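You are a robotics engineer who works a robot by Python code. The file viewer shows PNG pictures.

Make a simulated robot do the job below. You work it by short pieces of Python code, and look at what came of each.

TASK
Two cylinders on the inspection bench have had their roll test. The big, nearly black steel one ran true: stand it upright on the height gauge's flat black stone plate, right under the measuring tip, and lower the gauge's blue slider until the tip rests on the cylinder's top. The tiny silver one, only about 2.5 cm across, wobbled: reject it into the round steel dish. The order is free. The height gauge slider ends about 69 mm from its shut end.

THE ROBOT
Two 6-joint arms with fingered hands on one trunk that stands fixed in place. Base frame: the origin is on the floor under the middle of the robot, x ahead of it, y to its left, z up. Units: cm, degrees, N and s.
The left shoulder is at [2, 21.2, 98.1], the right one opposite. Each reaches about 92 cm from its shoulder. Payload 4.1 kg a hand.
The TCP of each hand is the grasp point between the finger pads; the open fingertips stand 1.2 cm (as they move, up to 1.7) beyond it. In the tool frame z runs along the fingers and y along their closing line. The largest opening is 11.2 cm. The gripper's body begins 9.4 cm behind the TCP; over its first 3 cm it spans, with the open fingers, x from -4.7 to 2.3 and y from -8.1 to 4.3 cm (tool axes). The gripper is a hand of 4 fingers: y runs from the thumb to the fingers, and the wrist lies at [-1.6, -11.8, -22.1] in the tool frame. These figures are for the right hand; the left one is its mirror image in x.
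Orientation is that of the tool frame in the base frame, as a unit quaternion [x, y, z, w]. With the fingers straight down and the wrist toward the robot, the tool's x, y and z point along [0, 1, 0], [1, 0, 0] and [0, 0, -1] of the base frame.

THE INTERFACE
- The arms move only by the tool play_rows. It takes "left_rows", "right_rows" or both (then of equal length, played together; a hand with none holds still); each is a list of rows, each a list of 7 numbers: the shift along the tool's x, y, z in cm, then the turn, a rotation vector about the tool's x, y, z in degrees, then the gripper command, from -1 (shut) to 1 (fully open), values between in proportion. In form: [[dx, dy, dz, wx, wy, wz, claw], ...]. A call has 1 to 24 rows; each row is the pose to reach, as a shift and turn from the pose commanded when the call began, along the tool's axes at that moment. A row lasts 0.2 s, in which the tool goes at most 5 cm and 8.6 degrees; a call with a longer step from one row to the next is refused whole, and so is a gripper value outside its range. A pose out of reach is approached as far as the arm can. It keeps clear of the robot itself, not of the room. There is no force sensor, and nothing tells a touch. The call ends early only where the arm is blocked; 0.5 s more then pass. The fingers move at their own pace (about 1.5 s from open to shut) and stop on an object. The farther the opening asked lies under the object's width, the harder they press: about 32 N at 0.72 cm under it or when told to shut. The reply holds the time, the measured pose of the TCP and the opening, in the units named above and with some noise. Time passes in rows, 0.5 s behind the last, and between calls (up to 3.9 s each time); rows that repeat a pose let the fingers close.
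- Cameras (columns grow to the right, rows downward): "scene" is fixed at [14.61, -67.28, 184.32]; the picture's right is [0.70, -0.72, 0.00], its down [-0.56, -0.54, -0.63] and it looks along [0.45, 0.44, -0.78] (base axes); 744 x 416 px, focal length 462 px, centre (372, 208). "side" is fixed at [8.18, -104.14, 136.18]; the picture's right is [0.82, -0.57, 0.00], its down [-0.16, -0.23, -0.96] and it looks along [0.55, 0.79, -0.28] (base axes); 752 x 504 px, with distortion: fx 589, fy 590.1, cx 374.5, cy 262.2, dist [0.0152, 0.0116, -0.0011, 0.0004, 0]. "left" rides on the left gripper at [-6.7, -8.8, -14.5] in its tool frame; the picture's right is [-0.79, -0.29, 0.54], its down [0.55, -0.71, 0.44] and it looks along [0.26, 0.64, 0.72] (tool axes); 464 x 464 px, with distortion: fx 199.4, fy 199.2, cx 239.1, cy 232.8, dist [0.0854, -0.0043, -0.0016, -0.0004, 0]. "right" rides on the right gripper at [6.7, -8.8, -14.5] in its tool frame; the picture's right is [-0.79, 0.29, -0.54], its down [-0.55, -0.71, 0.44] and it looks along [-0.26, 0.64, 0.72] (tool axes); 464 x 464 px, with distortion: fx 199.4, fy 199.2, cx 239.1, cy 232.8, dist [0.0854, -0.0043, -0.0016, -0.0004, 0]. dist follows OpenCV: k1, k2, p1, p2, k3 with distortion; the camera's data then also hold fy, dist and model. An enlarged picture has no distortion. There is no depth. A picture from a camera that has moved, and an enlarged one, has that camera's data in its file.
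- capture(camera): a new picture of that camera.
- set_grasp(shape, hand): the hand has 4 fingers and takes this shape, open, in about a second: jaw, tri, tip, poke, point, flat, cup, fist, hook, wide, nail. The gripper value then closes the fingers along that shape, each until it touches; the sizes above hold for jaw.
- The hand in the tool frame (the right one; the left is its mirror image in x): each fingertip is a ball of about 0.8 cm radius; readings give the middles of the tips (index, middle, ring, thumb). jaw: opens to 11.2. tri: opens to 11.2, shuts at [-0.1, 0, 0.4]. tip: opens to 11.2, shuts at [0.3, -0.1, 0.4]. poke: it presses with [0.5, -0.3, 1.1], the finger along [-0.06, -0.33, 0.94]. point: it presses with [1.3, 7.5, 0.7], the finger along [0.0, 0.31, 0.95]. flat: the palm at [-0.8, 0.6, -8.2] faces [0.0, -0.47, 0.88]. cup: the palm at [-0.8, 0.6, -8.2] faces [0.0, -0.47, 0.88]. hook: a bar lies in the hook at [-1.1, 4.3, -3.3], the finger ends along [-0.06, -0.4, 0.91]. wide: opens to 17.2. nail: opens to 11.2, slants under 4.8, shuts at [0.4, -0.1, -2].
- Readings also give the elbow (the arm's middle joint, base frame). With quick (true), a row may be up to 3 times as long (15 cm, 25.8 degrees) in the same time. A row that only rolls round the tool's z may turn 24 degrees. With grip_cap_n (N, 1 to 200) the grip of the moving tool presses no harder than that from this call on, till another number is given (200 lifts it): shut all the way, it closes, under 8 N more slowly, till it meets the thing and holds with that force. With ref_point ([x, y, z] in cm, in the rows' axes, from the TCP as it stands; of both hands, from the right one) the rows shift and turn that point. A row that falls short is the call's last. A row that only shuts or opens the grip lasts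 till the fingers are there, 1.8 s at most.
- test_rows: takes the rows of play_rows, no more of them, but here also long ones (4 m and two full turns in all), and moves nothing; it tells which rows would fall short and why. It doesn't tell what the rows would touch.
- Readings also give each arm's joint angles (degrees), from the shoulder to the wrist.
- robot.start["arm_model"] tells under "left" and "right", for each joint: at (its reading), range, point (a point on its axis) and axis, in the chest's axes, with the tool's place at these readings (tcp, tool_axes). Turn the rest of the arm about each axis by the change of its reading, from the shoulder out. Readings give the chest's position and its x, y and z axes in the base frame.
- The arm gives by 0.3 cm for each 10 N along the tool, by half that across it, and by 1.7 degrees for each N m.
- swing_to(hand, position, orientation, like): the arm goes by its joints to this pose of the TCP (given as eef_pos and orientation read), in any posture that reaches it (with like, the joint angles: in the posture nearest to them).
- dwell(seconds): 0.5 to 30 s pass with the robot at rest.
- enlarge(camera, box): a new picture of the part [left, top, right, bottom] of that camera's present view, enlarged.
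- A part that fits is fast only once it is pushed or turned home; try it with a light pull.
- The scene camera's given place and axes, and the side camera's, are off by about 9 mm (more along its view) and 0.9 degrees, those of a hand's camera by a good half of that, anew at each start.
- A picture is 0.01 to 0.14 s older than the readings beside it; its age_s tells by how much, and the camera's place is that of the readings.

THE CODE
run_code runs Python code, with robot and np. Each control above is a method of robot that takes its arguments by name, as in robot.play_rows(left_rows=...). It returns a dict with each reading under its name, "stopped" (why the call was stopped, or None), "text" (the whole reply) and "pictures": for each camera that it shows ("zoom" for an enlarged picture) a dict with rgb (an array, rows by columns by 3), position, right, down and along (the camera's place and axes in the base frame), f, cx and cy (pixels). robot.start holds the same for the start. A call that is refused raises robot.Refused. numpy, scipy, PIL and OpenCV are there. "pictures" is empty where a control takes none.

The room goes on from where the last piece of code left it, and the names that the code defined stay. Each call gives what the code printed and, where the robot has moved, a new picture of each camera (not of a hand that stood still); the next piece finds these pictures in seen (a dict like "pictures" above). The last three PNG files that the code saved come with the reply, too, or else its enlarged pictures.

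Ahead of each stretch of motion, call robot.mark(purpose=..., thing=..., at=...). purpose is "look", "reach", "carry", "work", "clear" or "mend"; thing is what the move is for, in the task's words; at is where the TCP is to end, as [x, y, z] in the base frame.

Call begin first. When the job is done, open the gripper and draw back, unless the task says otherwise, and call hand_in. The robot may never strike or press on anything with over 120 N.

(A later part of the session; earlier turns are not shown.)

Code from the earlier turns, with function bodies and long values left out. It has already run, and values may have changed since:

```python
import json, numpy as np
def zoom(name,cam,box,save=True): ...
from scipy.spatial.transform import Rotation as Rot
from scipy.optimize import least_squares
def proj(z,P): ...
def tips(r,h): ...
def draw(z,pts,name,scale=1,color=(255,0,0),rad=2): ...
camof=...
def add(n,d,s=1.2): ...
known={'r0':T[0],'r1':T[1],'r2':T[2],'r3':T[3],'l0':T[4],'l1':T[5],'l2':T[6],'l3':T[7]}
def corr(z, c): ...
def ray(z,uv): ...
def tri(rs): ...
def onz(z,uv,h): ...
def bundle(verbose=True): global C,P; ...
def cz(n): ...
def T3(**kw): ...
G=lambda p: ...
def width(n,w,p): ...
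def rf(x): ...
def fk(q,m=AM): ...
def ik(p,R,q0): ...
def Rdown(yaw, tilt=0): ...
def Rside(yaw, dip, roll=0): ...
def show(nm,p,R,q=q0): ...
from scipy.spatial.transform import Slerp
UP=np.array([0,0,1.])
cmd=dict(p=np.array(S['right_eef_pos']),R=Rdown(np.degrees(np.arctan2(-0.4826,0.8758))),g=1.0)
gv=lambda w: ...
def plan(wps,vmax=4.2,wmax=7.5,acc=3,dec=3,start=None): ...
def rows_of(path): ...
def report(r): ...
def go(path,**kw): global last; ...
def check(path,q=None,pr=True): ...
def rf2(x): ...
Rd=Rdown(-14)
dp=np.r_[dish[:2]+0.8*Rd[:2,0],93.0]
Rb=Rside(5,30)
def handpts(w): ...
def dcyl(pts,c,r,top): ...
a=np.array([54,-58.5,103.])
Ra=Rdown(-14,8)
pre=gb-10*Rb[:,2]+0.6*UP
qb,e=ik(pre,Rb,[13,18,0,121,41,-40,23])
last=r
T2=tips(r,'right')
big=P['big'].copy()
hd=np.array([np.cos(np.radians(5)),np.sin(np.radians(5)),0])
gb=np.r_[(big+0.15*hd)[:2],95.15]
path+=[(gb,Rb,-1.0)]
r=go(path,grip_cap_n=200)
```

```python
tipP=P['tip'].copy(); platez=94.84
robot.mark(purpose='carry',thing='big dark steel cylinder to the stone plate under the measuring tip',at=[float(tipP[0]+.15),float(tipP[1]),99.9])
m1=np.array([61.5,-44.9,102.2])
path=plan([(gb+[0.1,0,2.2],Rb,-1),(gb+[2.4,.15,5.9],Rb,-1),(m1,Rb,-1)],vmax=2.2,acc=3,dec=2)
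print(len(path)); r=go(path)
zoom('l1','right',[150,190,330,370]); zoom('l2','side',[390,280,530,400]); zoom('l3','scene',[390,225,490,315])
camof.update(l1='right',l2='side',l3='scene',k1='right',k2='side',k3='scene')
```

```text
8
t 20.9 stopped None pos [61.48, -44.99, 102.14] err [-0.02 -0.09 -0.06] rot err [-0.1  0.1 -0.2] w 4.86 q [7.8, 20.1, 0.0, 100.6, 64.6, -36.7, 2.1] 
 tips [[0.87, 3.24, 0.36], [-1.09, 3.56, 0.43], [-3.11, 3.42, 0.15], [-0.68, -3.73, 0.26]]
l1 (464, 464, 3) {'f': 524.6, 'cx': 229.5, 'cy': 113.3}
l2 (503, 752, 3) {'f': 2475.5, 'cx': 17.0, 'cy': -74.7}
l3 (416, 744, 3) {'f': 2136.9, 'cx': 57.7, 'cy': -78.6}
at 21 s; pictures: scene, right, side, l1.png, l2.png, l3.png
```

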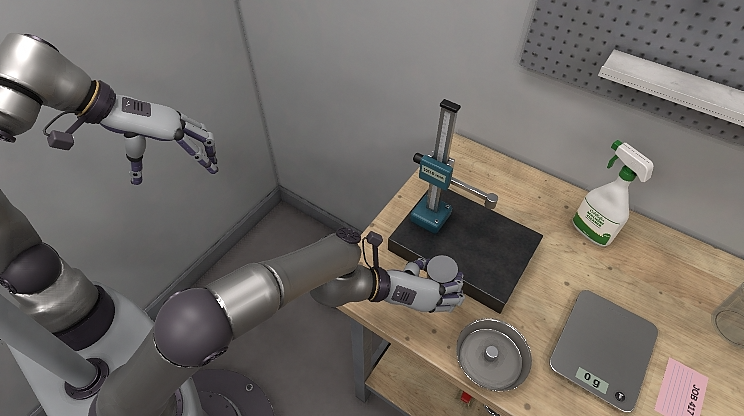

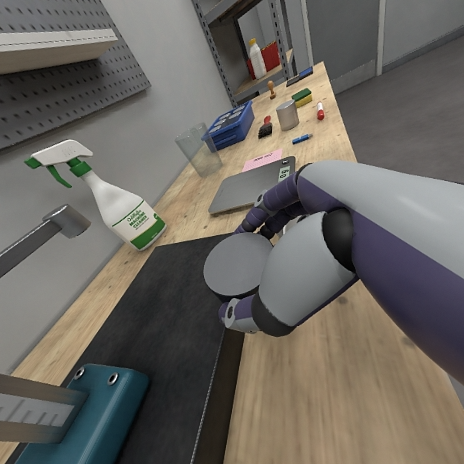

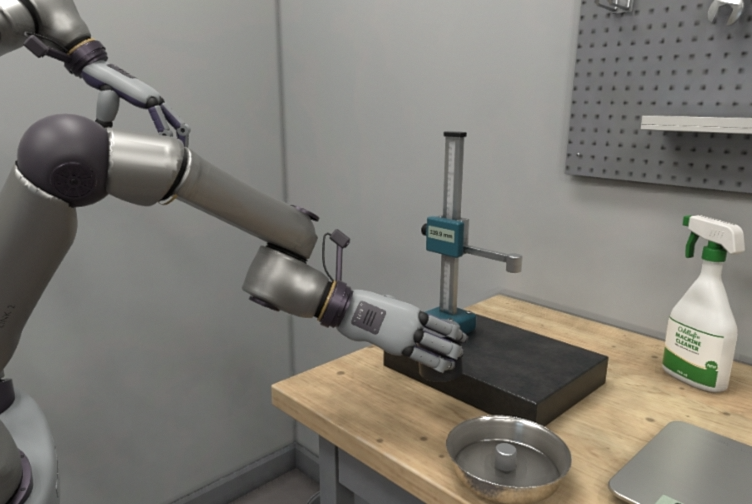

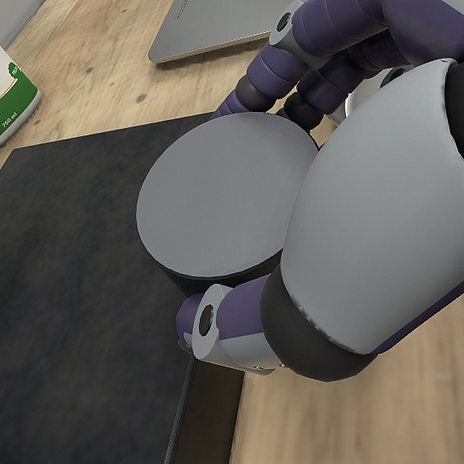

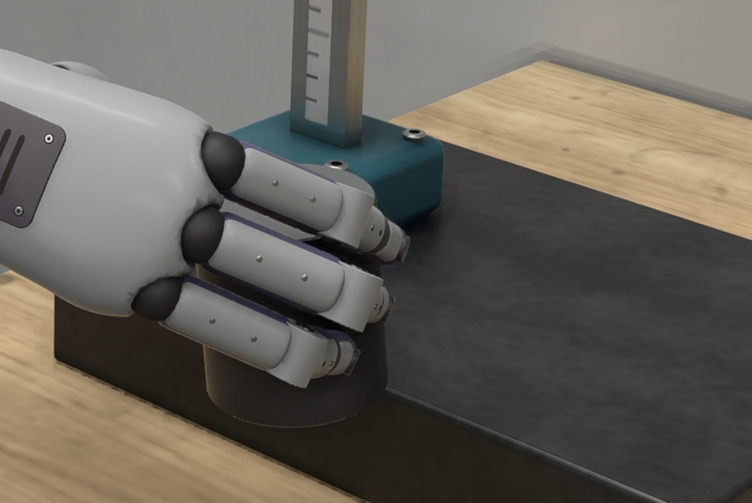

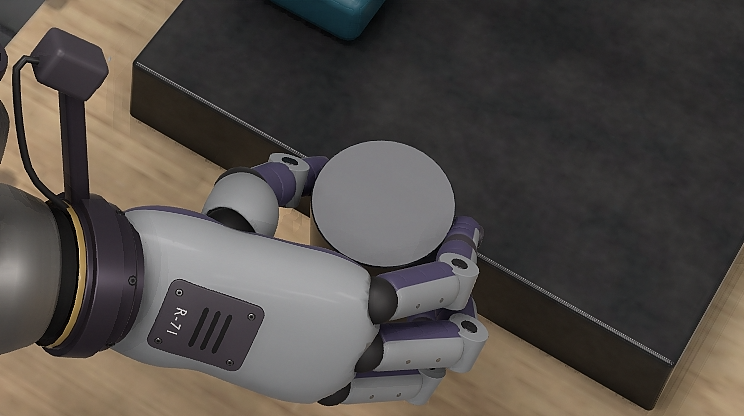

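```python
def fitcyl(top,bot,x0,r=None,H=6.9):
    def f(x):
        c=x[:3]; n=np.array([x[3],x[4],1.]); n/=np.linalg.norm(n); rr=x[5] if r is None else r; out=[(x[5]-3.1)*.01]
        for dd,cc in((top,c),(bot,c-H*n)):
            for nm,pts in dd.items():
                z=cz(nm); e1=np.cross(n,[0,1,0]);e1/=np.linalg.norm(e1); e2=np.cross(n,e1)
                th=np.linspace(0,2*np.pi,2000); ring=proj(z,cc+rr*(np.outer(np.cos(th),e1)+np.outer(np.sin(th),e2))); cen=ring.mean(0)
                for uv in pts:
                    d=np.linalg.norm(ring-uv,axis=1); i=d.argmin(); t=ring[(i+1)%1999]-ring[i-1]; t/=np.linalg.norm(t)
                    out.append((t[0]*(uv[1]-ring[i,1])-t[1]*(uv[0]-ring[i,0]))/1.5)
        return out
    s=least_squares(f,np.r_[x0,0,0,3.1],diff_step=1e-4,x_scale=[1,1,1,.1,.1,1]); x=s.x; n=np.array([x[3],x[4],1.]); n/=np.linalg.norm(n)
    print('top',x[:3].round(2),'bottom',(x[:3]-H*n).round(2),'lean deg x,y',np.degrees(n[:2]).round(1),'r',x[5].round(2),'rms',np.sqrt(np.mean(s.fun**2)).round(2)); return x[:3],n
c0,n0=fitcyl(dict(k1=[(123,205),(140,165),(185,123),(245,102),(290,116),(303,150),(280,208),(240,242),(175,261),(135,243)],k3=[(299,170),(315,132),(362,111),(410,125),(438,175),(420,220),(378,238),(325,220)],k2=[(300,158),(355,151),(420,163),(457,200)]),dict(k2=[(265,424),(300,446),(355,456),(420,444),(450,420)]),[54,-45.3,97])
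c1,n1=fitcyl(dict(l1=[(137,205),(150,170),(185,133),(240,113),(290,121),(316,146),(150,250),(200,276),(250,268),(281,250)],l3=[(312,197),(330,160),(375,140),(420,151),(448,180),(455,208),(440,246),(391,266),(345,255),(320,228)],l2=[(350,171),(372,190)]),dict(l2=[(208,395),(235,416),(290,427),(345,419),(380,400)]),[61,-45,103.5])
```

```text
top [ 53.87 -45.4   96.98] bottom [ 54.   -45.4   90.08] lean deg x,y [-1.1  0. ] r 3.12 rms 1.21
top [ 60.95 -44.92 103.47] bottom [ 61.66 -45.17  96.61] lean deg x,y [-5.9  2. ] r 3.12 rms 0.92
at 21 s; pictures: none, as the robot has not moved
```

```python
n1c=np.array([np.tan(np.radians(-5.2)),np.tan(np.radians(2.0)),1]); n1c/=np.linalg.norm(n1c)
mid=c1-3.45*n1+[0.03,0.04,0]
ax=np.cross(n1c,UP); Rfix=Rot.from_euler('z',4,degrees=True)*Rot.from_rotvec(ax/np.linalg.norm(ax)*np.arcsin(np.linalg.norm(ax)))
Rp=Rfix.as_matrix()@cmd['R']; off=Rfix.apply(cmd['p']-mid)
place=np.r_[tipP[:2],platez+3.45]+off; print(place,off)
Rm=Slerp([0,1],Rot.from_matrix([cmd['R'],Rp]))(0.6).as_matrix()
path=plan([(np.r_[(cmd['p'][:2]+place[:2])/2,102.2],Rm,-1),(place+[0,0,0.9],Rp,-1)],vmax=2.6,acc=2,dec=3)
check(path)
robot.mark(purpose='carry',thing='big dark steel cylinder to the stone plate under the measuring tip',at=[float(x) for x in place])
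r=go(path)
zoom('m1','right',[130,130,350,350]); zoom('m2','side',[440,245,580,385]); zoom('m3','scene',[420,180,530,280])
camof.update(m1='right',m2='side',m3='scene')
```

```text
[ 77.52443497 -43.87210084 100.42913054] [0.36003771 0.05560845 2.13913054]
[ 62.4 -44.8 102.2] -1.0 [  8.  21.   0.  98.  66. -35.  -0.] 0.0 [ 19. -35. 129.]
[ 64.3 -44.7 102.2] -1.0 [  8.  23.   0.  93.  71. -33.  -6.] 0.0 [ 20. -35. 128.]
[ 66.6 -44.6 102.2] -1.0 [  9.  26.   0.  87.  78. -31. -14.] 0.0 [ 21. -35. 127.]
[ 68.9 -44.4 102.2] -1.0 [  9.  29.   0.  80.  85. -30. -23.] 0.0 [ 23. -35. 126.]
[ 71.3 -44.3 102.1] -1.0 [ 10.  32.   0.  74.  92. -29. -32.] 0.0 [ 25. -35. 124.]
[ 73.6 -44.1 101.9] -1.0 [ 10.  36.   0.  67. 100. -29. -40.] 0.0 [ 26. -35. 123.]
[ 75.6 -44.  101.6] -1.0 [ 11.  39.   0.  61. 106. -29. -47.] 0.0 [ 28. -35. 121.]
[ 76.9 -43.9 101.4] -1.0 [ 11.  42.   0.  57. 110. -29. -52.] 0.0 [ 29. -35. 120.]
[ 77.5 -43.9 101.3] -1.0 [ 11.  43.   0.  55. 112. -29. -54.] 0.0 [ 29. -35. 120.]
t 23.1 stopped None pos [77.57, -43.81, 101.34] err [0.05 0.06 0.01] rot err [ 0.2 -0.1 -0.2] w 4.83 q [11.0, 42.8, 0.0, 54.6, 111.4, -29.6, -53.3] 
 tips [[0.87, 3.24, 0.36], [-1.09, 3.56, 0.43], [-3.11, 3.42, 0.15], [-0.68, -3.73, 0.26]]
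m1 (464, 464, 3) {'f': 430.3, 'cx': 230.1, 'cy': 216.8}
m2 (503, 752, 3) {'f': 2122.5, 'cx': -111.4, 'cy': 61.8}
m3 (416, 744, 3) {'f': 1923.2, 'cx': -56.5, 'cy': 116.5}
at 23 s; pictures: scene, right, side, m1.png, m2.png, m3.png
```

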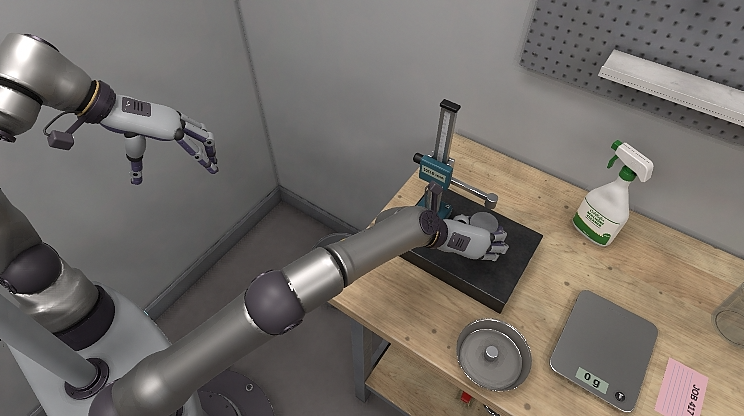

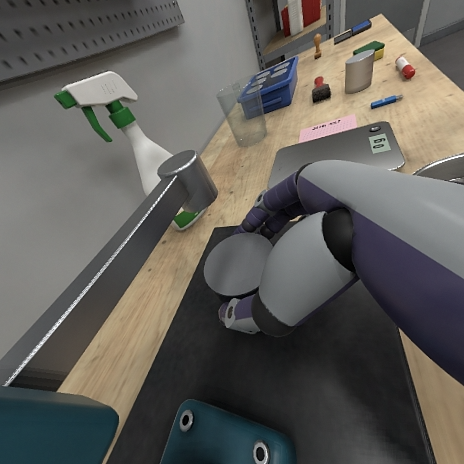

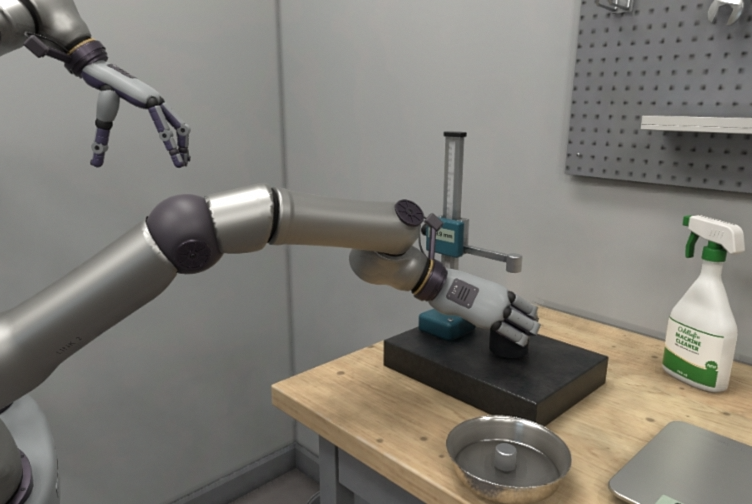

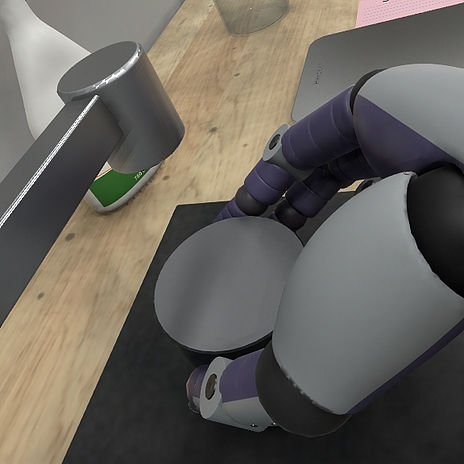

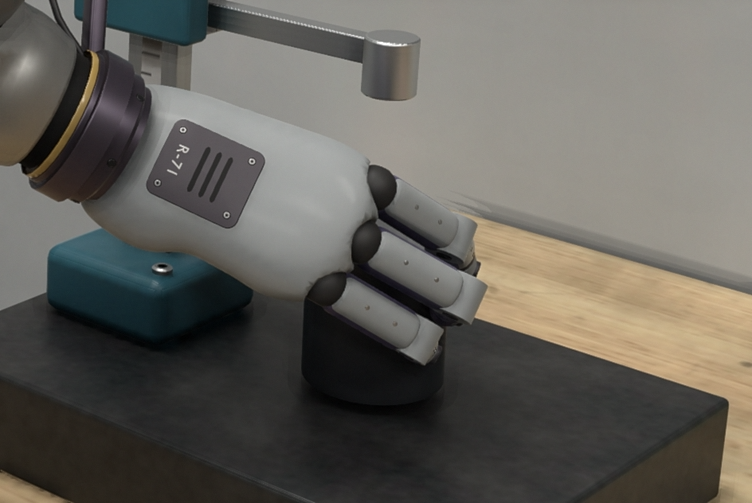

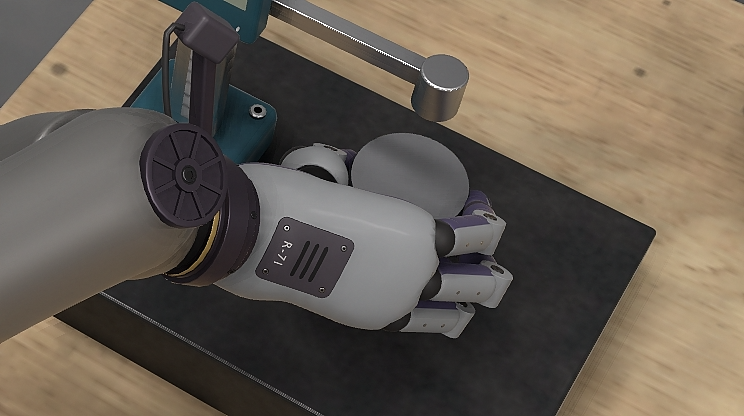

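```python
c2,n2=fitcyl(dict(m1=[(154,295),(165,263),(195,232),(245,216),(285,226),(302,244),(165,328),(205,351),(245,346),(272,331)],m3=[(351,175),(365,146),(402,133),(440,142),(463,165),(469,190),(460,212)]),dict(m2=[(303,372),(325,395),(372,406),(420,401),(442,385)]),[77,-44,102.6])
print('tip',T3(m1=(102,70),m2=(391,37),m3=(445,72)),proj(cz('m1'),tipP),onz(cz('m1'),(102,70),111.54))
```

```text
top [ 77.02 -44.01 102.42] bottom [ 77.56 -43.81  95.55] lean deg x,y [-4.5 -1.7] r 3.12 rms 0.89
tip [ 77.01482527 -44.02629686 111.5131373 ] [[87.49795519 66.69003243]] [ 76.40216513 -43.63150301 111.54      ]
at 23 s; pictures: none, as the robot has not moved
```

```python
zoom('n1','right',[0,290,300,464]); camof['n1']='right'
zoom('n2','right',[145,135,235,225]); camof['n2']='right'
print(proj(cz('n1'),[P['s1'],P['s2']]), proj(cz('n2'),tipP))
```

```text
n1 (464, 464, 3) {'f': 333.6, 'cx': 363.3, 'cy': 97.6}
n2 (464, 464, 3) {'f': 1047.3, 'cx': 485.1, 'cy': 503.5}
[[389.68288908 437.62751265]
 [276.30682848 387.81871822]] [[138.02325929 138.14985119]]
at 23 s; pictures: n1.png, n2.png
```

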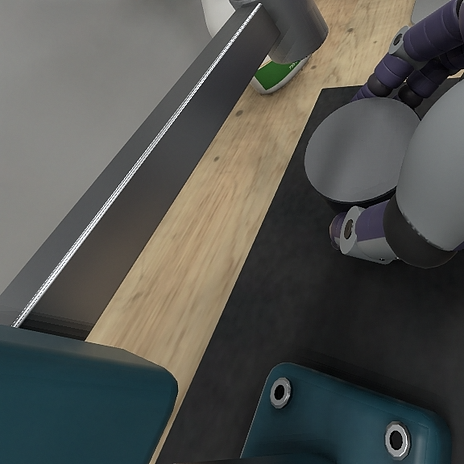

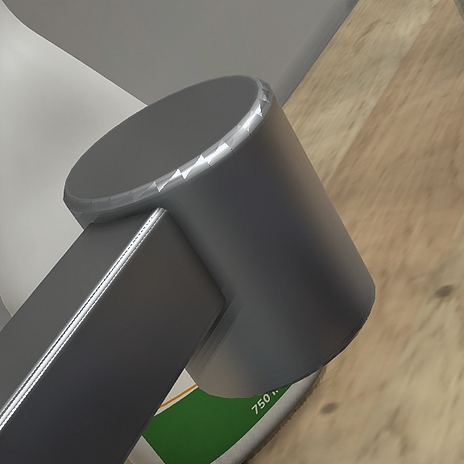

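```python
add('n1',dict(s1=(397,440),s2=(280,393),BR=(322,88)),1.5); add('n2',dict(tip=(162,134)),5)
add('m2',dict(tip=(391,37),s1=(162,268),BR=(728,401)),2); add('m3',dict(tip=(445,72),s2=(257,110),BR=(656,230)),1.5)
add('k1',dict(FR=(107,37),FRb=(148,92)),2)
bundle()
c2,n2=fitcyl(dict(m1=[(154,295),(165,263),(195,232),(245,216),(285,226),(302,244),(165,328),(205,351),(245,346),(272,331)],m3=[(351,175),(365,146),(402,133),(440,142),(463,165),(469,190),(460,212)]),dict(m2=[(303,372),(325,395),(372,406),(420,401),(442,385)]),[77,-44,102.6])
c1,n1=fitcyl(dict(l1=[(137,205),(150,170),(185,133),(240,113),(290,121),(316,146),(150,250),(200,276),(250,268),(281,250)],l3=[(312,197),(330,160),(375,140),(420,151),(448,180),(455,208),(440,246),(391,266),(345,255),(320,228)],l2=[(350,171),(372,190)]),dict(l2=[(208,395),(235,416),(290,427),(345,419),(380,400)]),[61,-45,103.5])
c0,n0=fitcyl(dict(k1=[(123,205),(140,165),(185,123),(245,102),(290,116),(303,150),(280,208),(240,242),(175,261),(135,243)],k3=[(299,170),(315,132),(362,111),(410,125),(438,175),(420,220),(378,238),(325,220)],k2=[(300,158),(355,151),(420,163),(457,200)]),dict(k2=[(265,424),(300,446),(355,456),(420,444),(450,420)]),[54,-45.3,97])
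```

```text
scene [ 1.22 -0.08 -0.17 -0.29  0.55  0.35]
side [ 0.4   0.24  0.02  0.1   0.01 -0.  ]
right [ 0.08  0.33  0.27 -0.6   0.22  0.68]
left [ 0.13  0.45  0.1  -0.    0.12  0.33]
BL [ 84.79 -24.57  94.87] [0.28 0.12 0.13]
BR [ 89.67 -53.9   94.85] [0.11 0.07 0.09]
FL [ 63.54 -28.05  94.86] [0.09 0.08 0.08]
FLb [ 63.51 -28.08  90.18] [0.09 0.09 0.09]
FR [ 68.31 -57.4   94.86] [0.08 0.06 0.07]
FRb [ 68.27 -57.43  90.11] [0.1  0.07 0.1 ]
big [ 53.91 -45.33  96.99] [0.06 0.06 0.07]
dBL [ 71.89 -29.19 112.32] [0.09 0.07 0.07]
dBR [ 72.82 -34.71 112.31] [0.09 0.07 0.07]
dTL [ 71.85 -29.23 114.29] [0.09 0.07 0.07]
dTR [ 72.87 -34.63 114.3 ] [0.1  0.08 0.07]
k1 [ 55.86 -26.13  90.1 ] [0.08 0.08 0.08]
k2 [ 49.67 -46.38  90.09] [0.09 0.11 0.1 ]
k3 [ 54.89 -49.45  90.1 ] [0.1 0.1 0.1]
k4 [ 54.33 -53.88  90.04] [0.11 0.1  0.11]
s1 [ 72.79 -34.54  98.76] [0.07 0.05 0.08]
s2 [ 77.88 -33.73  98.82] [0.09 0.06 0.1 ]
small [ 70.59 -20.43  92.43] [0.08 0.07 0.1 ]
tip [ 77.02 -43.97 111.55] [0.08 0.06 0.06]
rms 0.6030192185496208 [('b4', 'FRb', array([0.3, 1.7])), ('a1', 'dTR', array([0.1, 3. ])), ('d2', 'l3', array([-2. ,  0.4])), ('e4', 'l3', array([-1.9, -0.2])), ('f1', 'ra0', array([2.2, 0.1]))]
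top [ 77.06 -43.99 102.44] bottom [ 77.46 -43.81  95.56] lean deg x,y [-3.3 -1.5] r 3.1 rms 0.41
top [ 60.95 -44.92 103.49] bottom [ 61.64 -45.1   96.63] lean deg x,y [-5.7  1.5] r 3.11 rms 0.76
top [ 53.88 -45.38  97.03] bottom [ 53.94 -45.4   90.13] lean deg x,y [-0.4  0.2] r 3.11 rms 0.75
at 23 s; pictures: none, as the robot has not moved
```

```python
tipP=P['tip'].copy()
pl=cmd['p']+[-0.3,-0.08,-0.85]
robot.mark(purpose='carry',thing='big dark steel cylinder onto the stone plate under the measuring tip',at=[float(x) for x in pl])
Rp2=Rot.from_euler('y',1.0,degrees=True).as_matrix()@Rp
path=plan([(pl,Rp2,-1)],vmax=0.4,acc=0,dec=2); print(len(path))
r=go(path)
zoom('o1','right',[130,130,350,350]); zoom('o2','side',[440,245,580,385]); camof.update(o1='right',o2='side')
```

```text
4
t 24.1 stopped None pos [77.27, -44.03, 100.61] err [ 0.05 -0.08  0.13] rot err [-0.1 -0.4 -0.3] w 4.84 q [11.2, 42.8, 0.0, 55.2, 111.2, -29.7, -53.4] 
 tips [[0.87, 3.24, 0.36], [-1.09, 3.56, 0.43], [-3.11, 3.42, 0.15], [-0.5, -3.74, 0.29]]
o1 (464, 464, 3) {'f': 430.3, 'cx': 230.1, 'cy': 216.8}
o2 (503, 752, 3) {'f': 2122.5, 'cx': -111.4, 'cy': 61.8}
at 24 s; pictures: scene, right, side, o1.png, o2.png
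```

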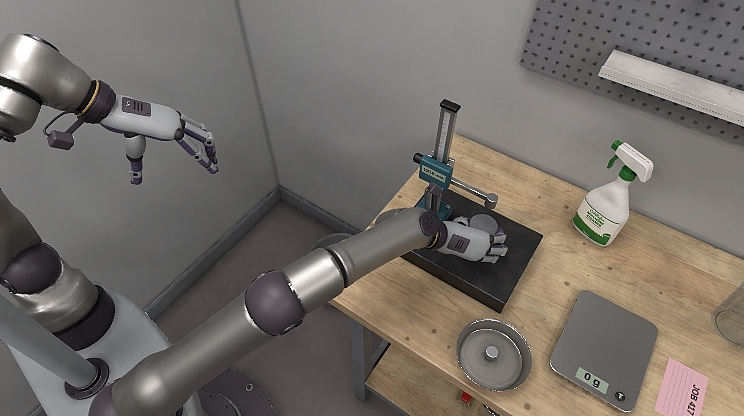

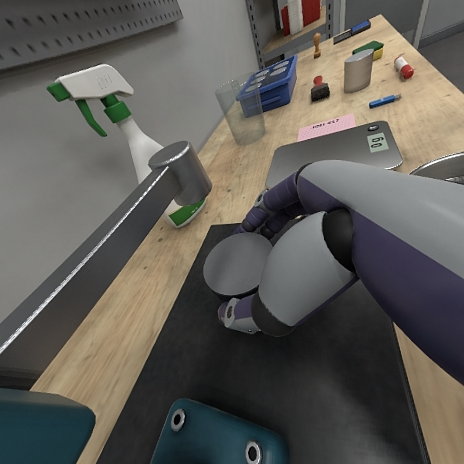

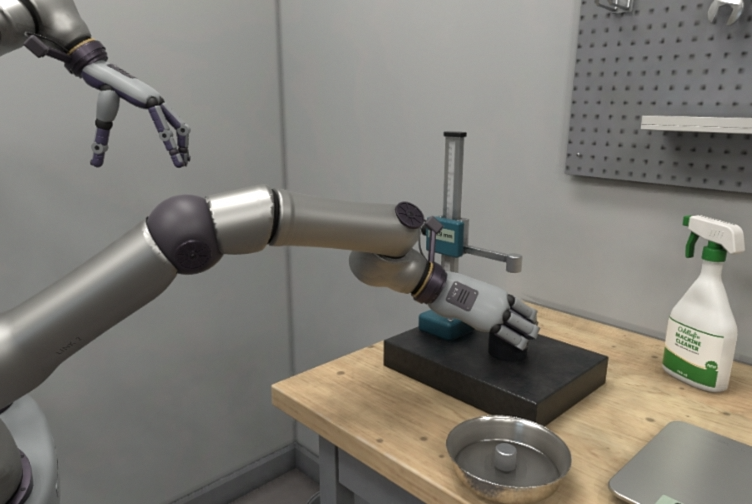

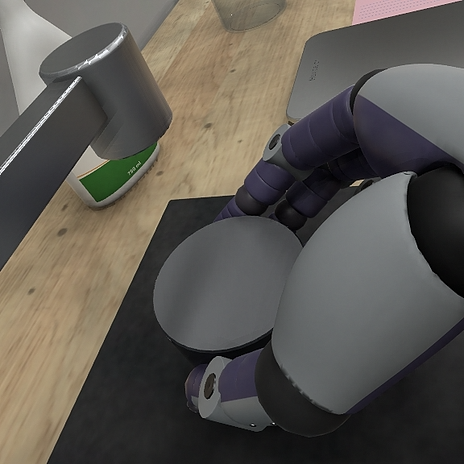

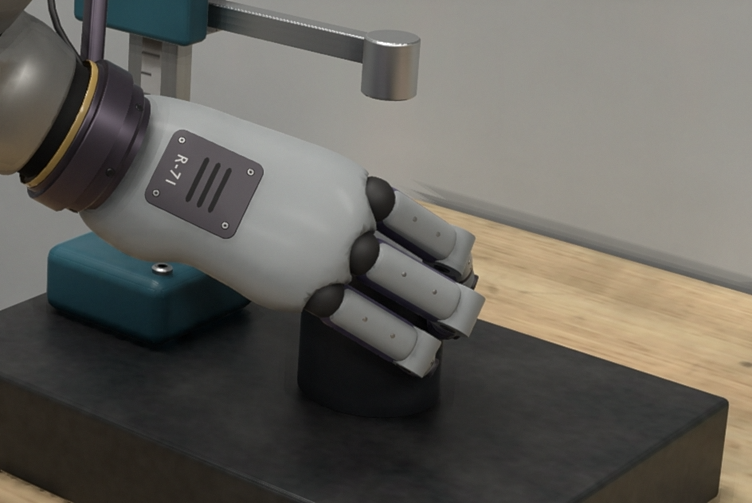

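```python
u=(P['FR']-P['FL']); u[2]=0; u/=np.linalg.norm(u); v=np.array([-u[1],u[0],0]); L=-u; GY=np.degrees(np.arctan2(v[1],v[0])); print(GY)
W=lambda f,l,z: np.r_[(P['tip']+f*v+l*L)[:2],z]
for nm,kw in dict(blueTRb=dict(a1=(347,165),a2=(340,127)),blueTLb=dict(a1=(180,90),a2=(165,93)),blueTLf=dict(a1=(160,108),a2=(128,103),a3=(153,106)),blueTRf=dict(a1=(330,192),a2=(313,138),a3=(291,165)),colR=dict(a1=(309,138),a2=(300,113),a3=(250,130)),colL=dict(a1=(232,108),a2=(218,101),a3=(195,108))).items(): print(nm,G(T3(**kw)))
for k in('dTL','dTR','dBL','dBR','s1','s2'): print(k,G(P[k]))
mt=np.array([-1.1,2.5,0.4])
def pushpose(f,l,z,R): return W(f,l,z)-R@mt
q=last['right_joint angles']
for t in(45,55,65):
  for yaw in(GY,0):
    R=Rdown(yaw,t)
    for z in(118,109): show(f't{t} yaw{yaw:.0f} z{z}',pushpose(-2,12.5,z,R),R,[0,15,0,90,-20,-30,20])
Rq=Rdown(GY,58)
back=pl-8*Rp2[:,2]
sl=Slerp([0,1],Rot.from_matrix([Rp2,Rq]))
path=plan([(pl-4*Rp2[:,2]-0.5*v,Rp2,gv(8.4)),(W(-10,1.5,106.5),sl(.12).as_matrix(),gv(8)),(W(-11,7,113),sl(.6).as_matrix(),gv(5.5)),(pushpose(-4,12.55,119,Rq),Rq,gv(3.5))],start=dict(p=pl,R=Rp2,g=gv(8.4)))
check(path)
```

```text
9.22064691472088
blueTRb [ -0.98   9.31 115.6 ]
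blueTLb [ -1.03  15.87 115.6 ]
blueTLf [ -2.1   16.2  115.49]
blueTRf [ -2.27   9.25 115.57]
colR [ -0.5   11.12 115.62]
colL [ -0.72  14.02 115.6 ]
dTL [ -2.74  15.38 114.29]
dTR [ -2.6    9.88 114.3 ]
dBL [ -2.69  15.41 112.32]
dBR [ -2.66   9.82 112.31]
s1 [-2.67  9.98 98.76]
s2 [ 2.49  9.97 98.82]
t45 yaw9 z118 [  0.  21.   0.  90. -31. -12.   9.] 0.0 elbow [ 19. -33. 129.] wrist [ 47. -37. 124.]
t45 yaw9 z109 [  4.  26.   0.  99. -23. -26.  -1.] 0.0 elbow [ 21. -33. 128.] wrist [ 47. -37. 115.]
t45 yaw0 z118 [   4.   22.    0.   75.  104.    1. -125.] 0.56 elbow [ 19. -34. 129.] wrist [ 47. -32. 123.]
t45 yaw0 z109 [ -2.  26.   0.  95.  11. -24. -29.] 0.0 elbow [ 21. -32. 128.] wrist [ 47. -33. 115.]
t55 yaw9 z118 [  2.  22.   0.  96. -24. -29.   1.] 0.0 elbow [ 19. -33. 129.] wrist [ 47. -37. 119.]
t55 yaw9 z109 [  6.  28.   0. 104. -23. -43.  -3.] 0.0 elbow [ 23. -34. 127.] wrist [ 47. -37. 110.]
t55 yaw0 z118 [ -4.  22.   0.  93.   6. -27. -26.] 0.0 elbow [ 19. -31. 130.] wrist [ 46. -33. 119.]
t55 yaw0 z109 [  0.  28.   0. 103.  -1. -43. -19.] 0.0 elbow [ 23. -32. 127.] wrist [ 46. -33. 110.]
t65 yaw9 z118 [  4.  25.   0. 100. -23. -46.  -1.] 0.0 elbow [ 21. -33. 128.] wrist [ 47. -37. 115.]
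t65 yaw9 z109 [  8.  33.   0. 106. -24. -60.  -4.] 0.0 elbow [ 25. -34. 125.] wrist [ 47. -37. 106.]
t65 yaw0 z118 [ -2.  25.   0. 100.  -4. -46. -18.] 0.0 elbow [ 21. -32. 128.] wrist [ 47. -33. 115.]
t65 yaw0 z109 [  2.  33.   0. 107.  -7. -61. -16.] 0.0 elbow [ 25. -32. 125.] wrist [ 47. -33. 106.]
[ 76.3 -44.2 101.1] 0.5 [ 12.  41.   0.  58. 111. -29. -53.] 0.0 [ 29. -35. 120.]
[ 74.4 -44.6 102.3] 0.5 [ 12.  37.   0.  62. 110. -29. -52.] 0.0 [ 27. -35. 122.]
[ 71.3 -44.6 104. ] 0.49 [ 11.  31.   0.  70. 104. -28. -47.] 0.0 [ 24. -36. 125.]
[ 67.8 -44.3 105.7] 0.45 [ 10.  25.   0.  80.  91. -26. -38.] 0.0 [ 20. -35. 127.]
[ 66.5 -43.8 107.3] 0.4 [  9.  22.   0.  85.  79. -25. -32.] 0.0 [ 19. -35. 128.]
[ 66.  -43.2 108.6] 0.33 [  7.  20.   0.  89.  67. -25. -26.] 0.0 [ 18. -35. 129.]
[ 65.6 -42.4 109.7] 0.26 [  6.  18.   0.  93.  55. -26. -20.] 0.0 [ 17. -34. 130.]
[ 65.3 -41.5 110.7] 0.18 [  5.  17.   0.  96.  43. -28. -14.] 0.0 [ 16. -34. 130.]
[ 65.1 -40.5 111.6] 0.1 [  4.  16.   0. 100.  32. -29.  -9.] 0.0 [ 16. -34. 130.]
[ 65.1 -39.5 112.5] 0.03 [  4.  16.   0. 103.  22. -31.  -6.] 0.0 [ 15. -34. 131.]
[ 65.1 -38.4 113.4] -0.05 [  4.  15.   0. 105.  13. -33.  -3.] 0.0 [ 15. -34. 131.]
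[ 65.4 -37.1 114.2] -0.12 [  3.  15.   0. 106.   5. -34.  -2.] 0.0 [ 15. -34. 131.]
[ 66.1 -35.8 115.1] -0.19 [  3.  16.   0. 106.  -3. -35.  -1.] 0.0 [ 16. -34. 131.]
[ 67.1 -34.2 115.9] -0.26 [  3.  17.   0. 105. -10. -35.  -1.] 0.0 [ 16. -34. 130.]
[ 68.1 -32.9 116.5] -0.32 [  3.  18.   0. 103. -17. -35.  -0.] 0.0 [ 17. -34. 130.]
[ 68.9 -31.9 116.9] -0.36 [  3.  19.   0. 102. -21. -35.   0.] 0.0 [ 17. -34. 130.]
[ 69.2 -31.4 117.1] -0.38 [  3.  19.   0. 101. -24. -34.   0.] 0.0 [ 18. -33. 130.]
at 24 s; pictures: none, as the robot has not moved
```

```python
def dbox(g,lo,hi):
    d=np.maximum(np.maximum(np.array(lo)-g,g-np.array(hi)),0); return np.linalg.norm(d,axis=1)
def GG(H): return np.c_[(H-P['tip'])@v,(H-P['tip'])@L,H[:,2]]
def clear(path,drop=0):
    for p,R,g in path:
        H=p+handpts((g+1)*5.6)@R.T; cam=p+R@np.array([7.1,-9.7,-15.5]); gg=GG(H); gc=GG(cam[None])
        print(G(p),round((g+1)*5.6,1),'slider',(dbox(gg,[-2.75,9.1,109.7-drop],[1.4,18.5,115.6-drop]).min()-.9).round(1),'col',(dbox(gg,[-.7,11,98],[.8,14.1,130]).min()-.9).round(1),'arm',(dbox(gg,[-1.3,-1.3,108.8-drop],[1.3,9,111.6-drop]).min()-.9).round(1),'cyl',(dcyl(H,P['tip'],3.1,101.8).min()-.85).round(1),'cam',(dbox(gc,[-2.75,9.1,109.7-drop],[1.4,18.5,115.6-drop])-2).round(1))
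hov=pushpose(-2.4,12.55,117.6,Rq)
path=[(pl,Rp2,gv(8.6))]+plan([(pl-3.5*Rp2[:,2]-0.6*v,Rp2,gv(8.8)),(W(-9.5,1,106),sl(.12).as_matrix(),gv(8)),(W(-10.5,7,112.3),sl(.62).as_matrix(),gv(5)),(pushpose(-5.3,12.2,117.6,Rq),sl(.96).as_matrix(),gv(3.7)),(hov,Rq,gv(3.6))],vmax=3.6,wmax=8,acc=3,dec=3,start=dict(p=pl,R=Rp2,g=gv(8.6)))
clear(path); print(len(path)); print(robot.test_rows(right_rows=rows_of(path))['text'])
```

```text
[ 2.1000e-01 -1.0000e-02  1.0048e+02] 8.6 slider 6.6 col 4.7 arm 4.8 cyl 1.1 cam [3.4]
[-6.3000e-01 -9.0000e-02  1.0099e+02] 8.7 slider 6.5 col 4.9 arm 4.9 cyl 1.1 cam [4.2]
[ -2.31  -0.17 102.  ] 8.8 slider 6.3 col 5.2 arm 5.0 cyl 1.5 cam [6.1]
[ -4.88   0.18 103.39] 8.7 slider 6.2 col 6.0 arm 5.5 cyl 3.0 cam [8.9]
[ -7.95   0.71 104.86] 8.4 slider 7.2 col 8.1 arm 6.1 cyl 5.4 cam [12.6]
[ -9.73   1.1  106.49] 7.8 slider 8.1 col 9.8 arm 6.4 cyl 7.4 cam [15.2]
[-10.26   1.71 107.82] 7.3 slider 8.4 col 10.5 arm 6.4 cyl 8.4 cam [16.6]
[-10.55   2.62 108.91] 6.8 slider 8.5 col 10.7 arm 6.4 cyl 9.3 cam [17.7]
[-10.69   3.7  109.87] 6.2 slider 8.5 col 10.8 arm 6.5 cyl 10.2 cam [18.7]
[-10.7    4.88 110.77] 5.8 slider 7.7 col 10.5 arm 6.5 cyl 10.9 cam [19.6]
[-10.62   6.1  111.64] 5.3 slider 6.4 col 9.2 arm 6.7 cyl 11.8 cam [20.3]
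[-10.44   7.33 112.55] 4.9 slider 5.3 col 8.0 arm 6.9 cyl 12.8 cam [21.]
[-10.     8.77 113.53] 4.5 slider 4.3 col 6.8 arm 7.0 cyl 13.9 cam [21.4]
[ -9.3   10.37 114.51] 4.2 slider 3.8 col 5.7 arm 7.0 cyl 15.2 cam [21.5]
[ -8.28  12.   115.33] 3.9 slider 3.2 col 4.8 arm 7.0 cyl 15.9 cam [21.2]
[ -6.95  13.31 115.69] 3.7 slider 2.3 col 3.6 arm 6.7 cyl 16.2 cam [20.4]
[ -5.05  13.6  115.69] 3.6 slider 1.3 col 1.7 arm 5.9 cyl 15.7 cam [18.7]
[ -4.06  13.65 115.69] 3.6 slider 1.2 col 0.7 arm 5.4 cyl 15.4 cam [17.7]
18
every row is in reach
right fingertips at the last pose, as now bent (base frame): [[72.7, -29.9, 118.3], [73.2, -31.9, 118.5], [73.2, -33.9, 118.5], [69.2, -31.9, 112.4]]
at 24 s; pictures: scene, side
```

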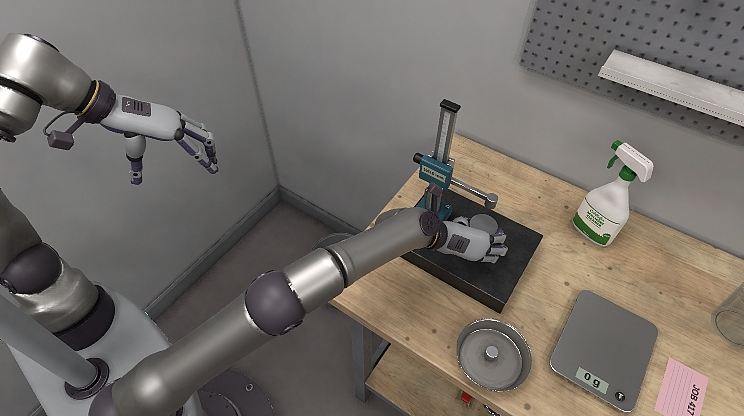

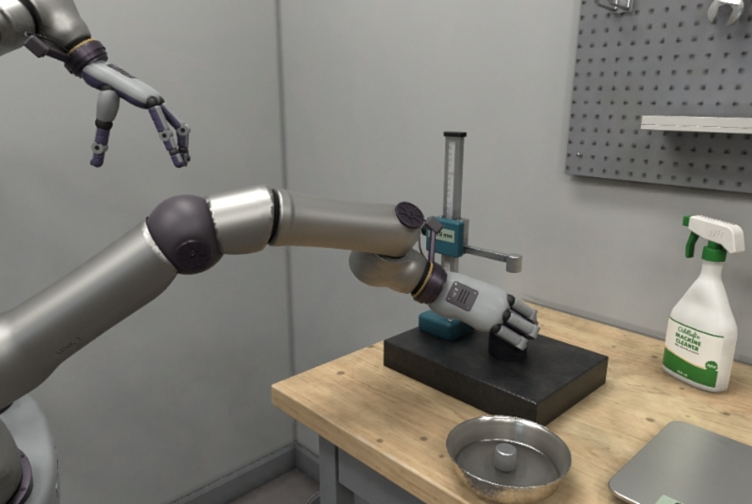

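```python
robot.mark(purpose='clear',thing='big dark steel cylinder',at=[float(x) for x in pl])
r=go(path[:1])
robot.mark(purpose='reach',thing="height gauge's blue slider",at=[float(x) for x in hov])
r=go(path[1:])
zoom('p1','right',[170,170,330,330],False); zoom('p2','side',[400,185,500,265],False); zoom('p3','scene',[400,135,520,250],False); camof.update(p1='right',p2='side',p3='scene')
T4=tips(r,'right'); print([G(t) for t in T4])
for n in('p1','p2','p3'): draw(cz(n),np.r_[T4,[P['dTL'],P['dTR'],np.r_[P['tip'][:2],101.76]]],n)
```

```text
t 25.5 stopped None pos [77.26, -43.86, 100.48] err [0.04 0.09 0.  ] rot err [-0.2 -0.4 -0.2] w 8.57 q [11.2, 42.8, 0.0, 55.5, 110.8, -29.7, -53.0] 
 tips [[1.15, 5.02, 0.5], [-1.05, 5.17, 0.36], [-3.33, 5.14, 0.1], [-0.05, -5.12, 0.29]]
t 29.3 stopped None pos [70.82, -31.12, 115.61] err [-0.    0.03 -0.08] rot err [-0.   0.1  0.2] w 3.6 q [3.0, 22.6, 0.0, 98.9, -23.8, -35.3, 0.3] 
 tips [[0.84, 2.66, 0.32], [-1.12, 2.63, 0.43], [-3.03, 2.62, 0.16], [0.02, -2.75, 0.44]]
p1 (464, 464, 3) {'f': 585.9, 'cx': 201.0, 'cy': 182.8}
p2 (503, 752, 3) {'f': 3717.1, 'cx': -100.1, 'cy': 485.5}
p3 (416, 744, 3) {'f': 1672.3, 'cx': 53.7, 'cy': 264.1}
[array([ -2.38,  14.52, 117.69]), array([ -2.29,  12.57, 117.61]), array([ -2.52,  10.65, 117.74]), array([ -5.15,  13.69, 113.05])]
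at 29 s; pictures: scene, right, side, p1.png, p2.png, p3.png
```

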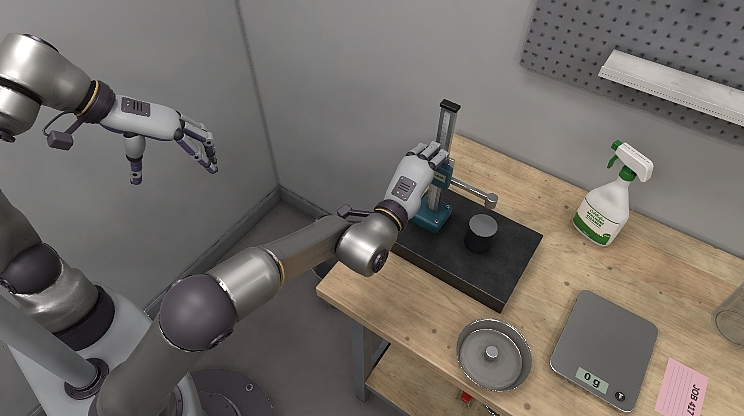

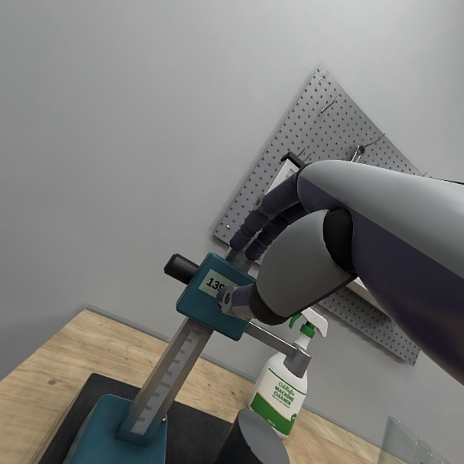

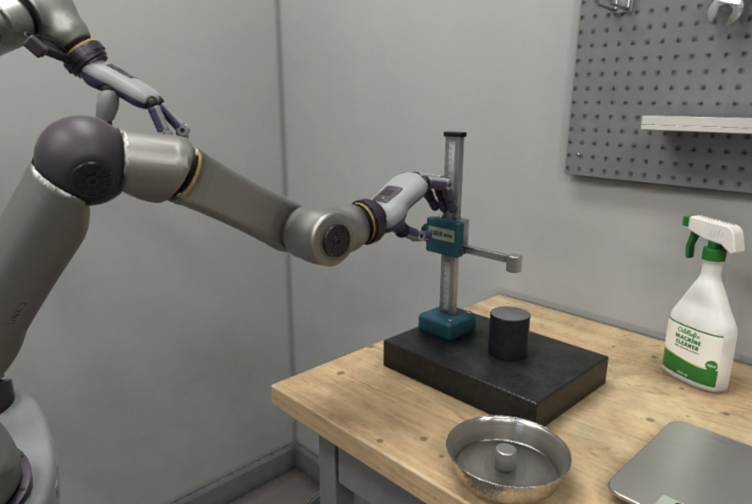

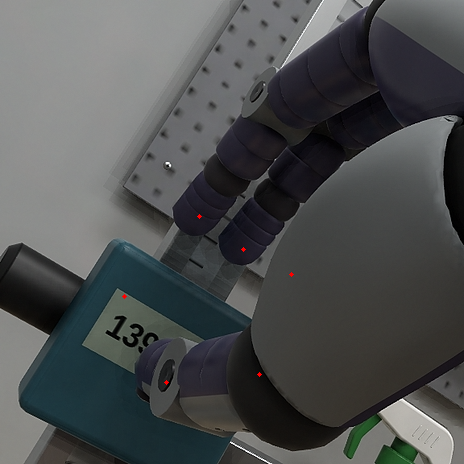

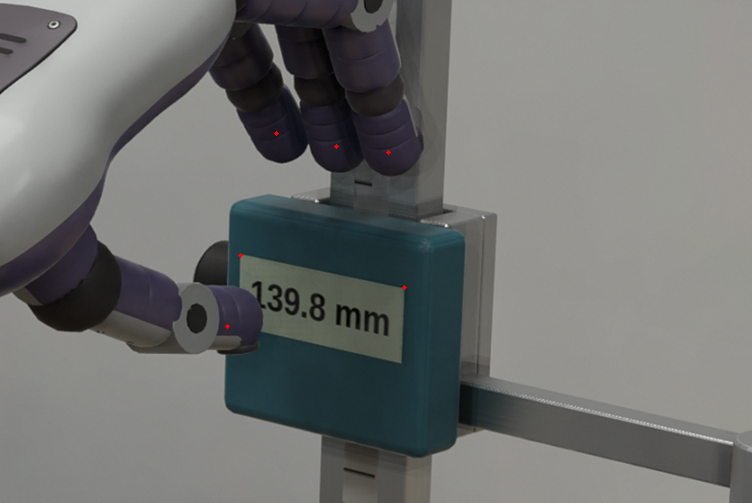

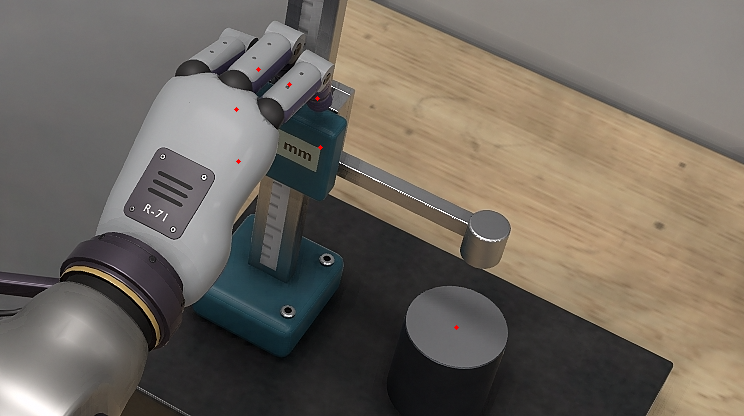

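```python
p0=hov+0.28*v
robot.mark(purpose='work',thing="height gauge's blue slider",at=[float(x) for x in p0-8.3*UP])
path=plan([(p0-0.8*UP,Rq,gv(3.6)),(p0-2.4*UP,Rq,gv(3.6))],vmax=0.6,acc=0,dec=1); print(len(path))
r=go(path); print([G(t) for t in tips(r,'right')])
zoom('q2','side',[400,190,500,270]); zoom('q1','right',[170,170,330,330])
```

```text
5
t 30.8 stopped None pos [71.0, -31.18, 113.48] err [-0.1  -0.08  0.19] rot err [ 0.  -0.   0.1] w 3.42 q [3.9, 24.2, 0.0, 100.7, -23.2, -39.0, -0.9] 
 tips [[0.83, 2.58, 0.45], [-1.1, 2.62, 0.55], [-3.03, 2.62, 0.16], [0.02, -2.75, 0.44]]
[array([ -2.15,  14.42, 115.43]), array([ -2.04,  12.49, 115.41]), array([ -2.36,  10.56, 115.62]), array([ -4.97,  13.61, 110.91])]
q2 (503, 752, 3) {'f': 3717.1, 'cx': -100.1, 'cy': 454.1}
q1 (464, 464, 3) {'f': 585.9, 'cx': 201.0, 'cy': 182.8}
at 31 s; pictures: scene, right, side, q2.png, q1.png
```

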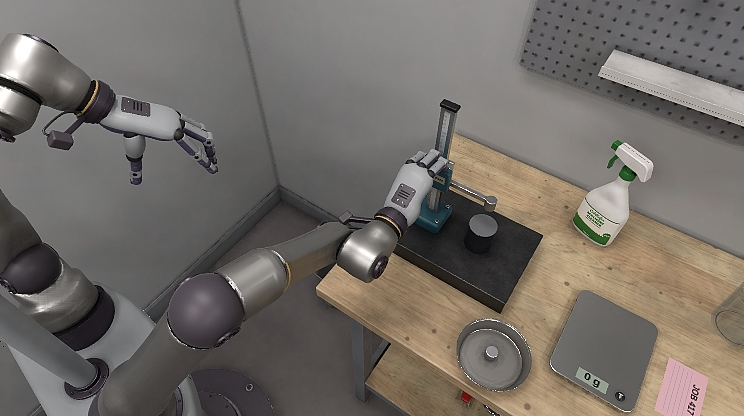

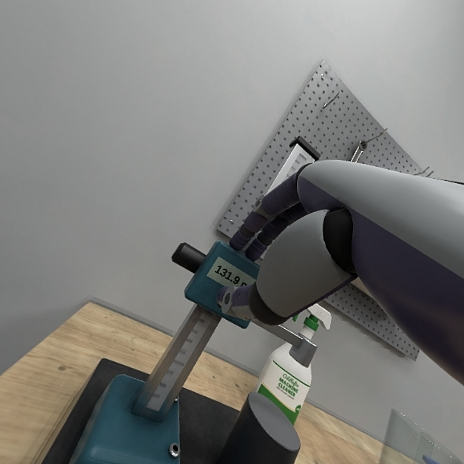

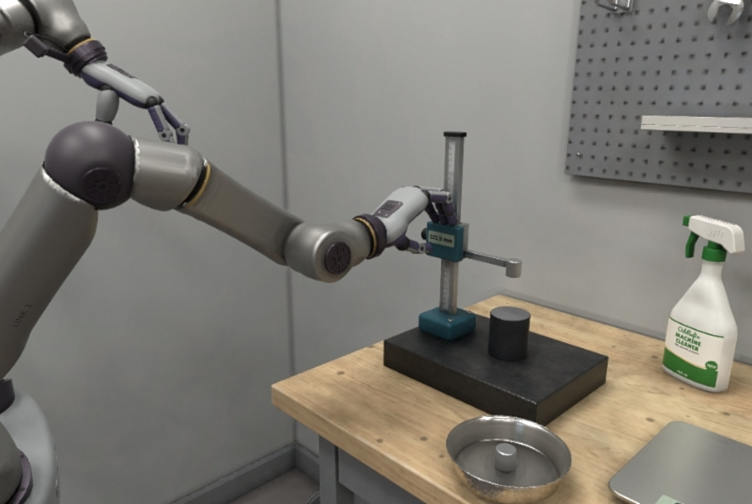

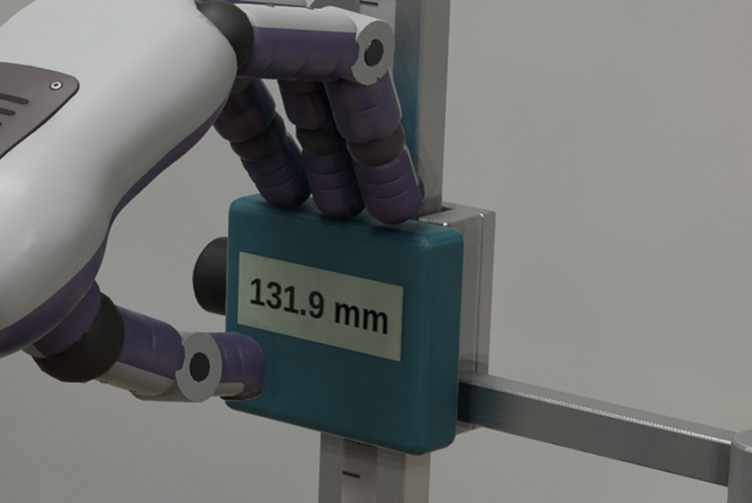

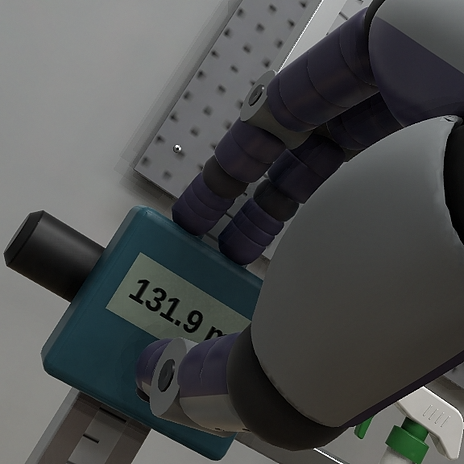

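```python
p1=cmd['p']-6.4*UP
robot.mark(purpose='work',thing="height gauge's blue slider",at=[float(x) for x in p1])
path=plan([(p1,Rq,gv(3.6))],vmax=0.8,acc=1,dec=6); print([round(p[0][2],2) for p in path])
r=go(path); print([G(t) for t in tips(r,'right')])
zoom('r2','side',[415,245,545,335]); zoom('r1','right',[170,190,340,410])
```

```text
[np.float64(112.81), np.float64(112.09), np.float64(111.37), np.float64(110.65), np.float64(109.94), np.float64(109.22), np.float64(108.55), np.float64(108.0), np.float64(107.56), np.float64(107.22), np.float64(107.0), np.float64(106.89)]
t 33.6 stopped None pos [70.95, -31.07, 107.27] err [-0.15  0.03  0.38] rot err [ 0.1 -0.4  0. ] w 3.56 q [6.7, 29.2, 0.0, 105.4, -23.2, -48.9, -3.4] 
 tips [[0.83, 2.58, 0.45], [-1.06, 2.65, 0.44], [-3.03, 2.62, 0.16], [0.02, -2.75, 0.44]]
[array([ -2.19,  14.53, 109.23]), array([ -2.16,  12.64, 109.3 ]), array([ -2.42,  10.67, 109.42]), array([ -4.99,  13.73, 104.7 ])]
r2 (503, 752, 3) {'f': 3301.5, 'cx': -214.5, 'cy': 96.2}
r1 (464, 464, 3) {'f': 438.9, 'cx': 198.5, 'cy': 93.8}
at 34 s; pictures: scene, right, side, r2.png, r1.png
```

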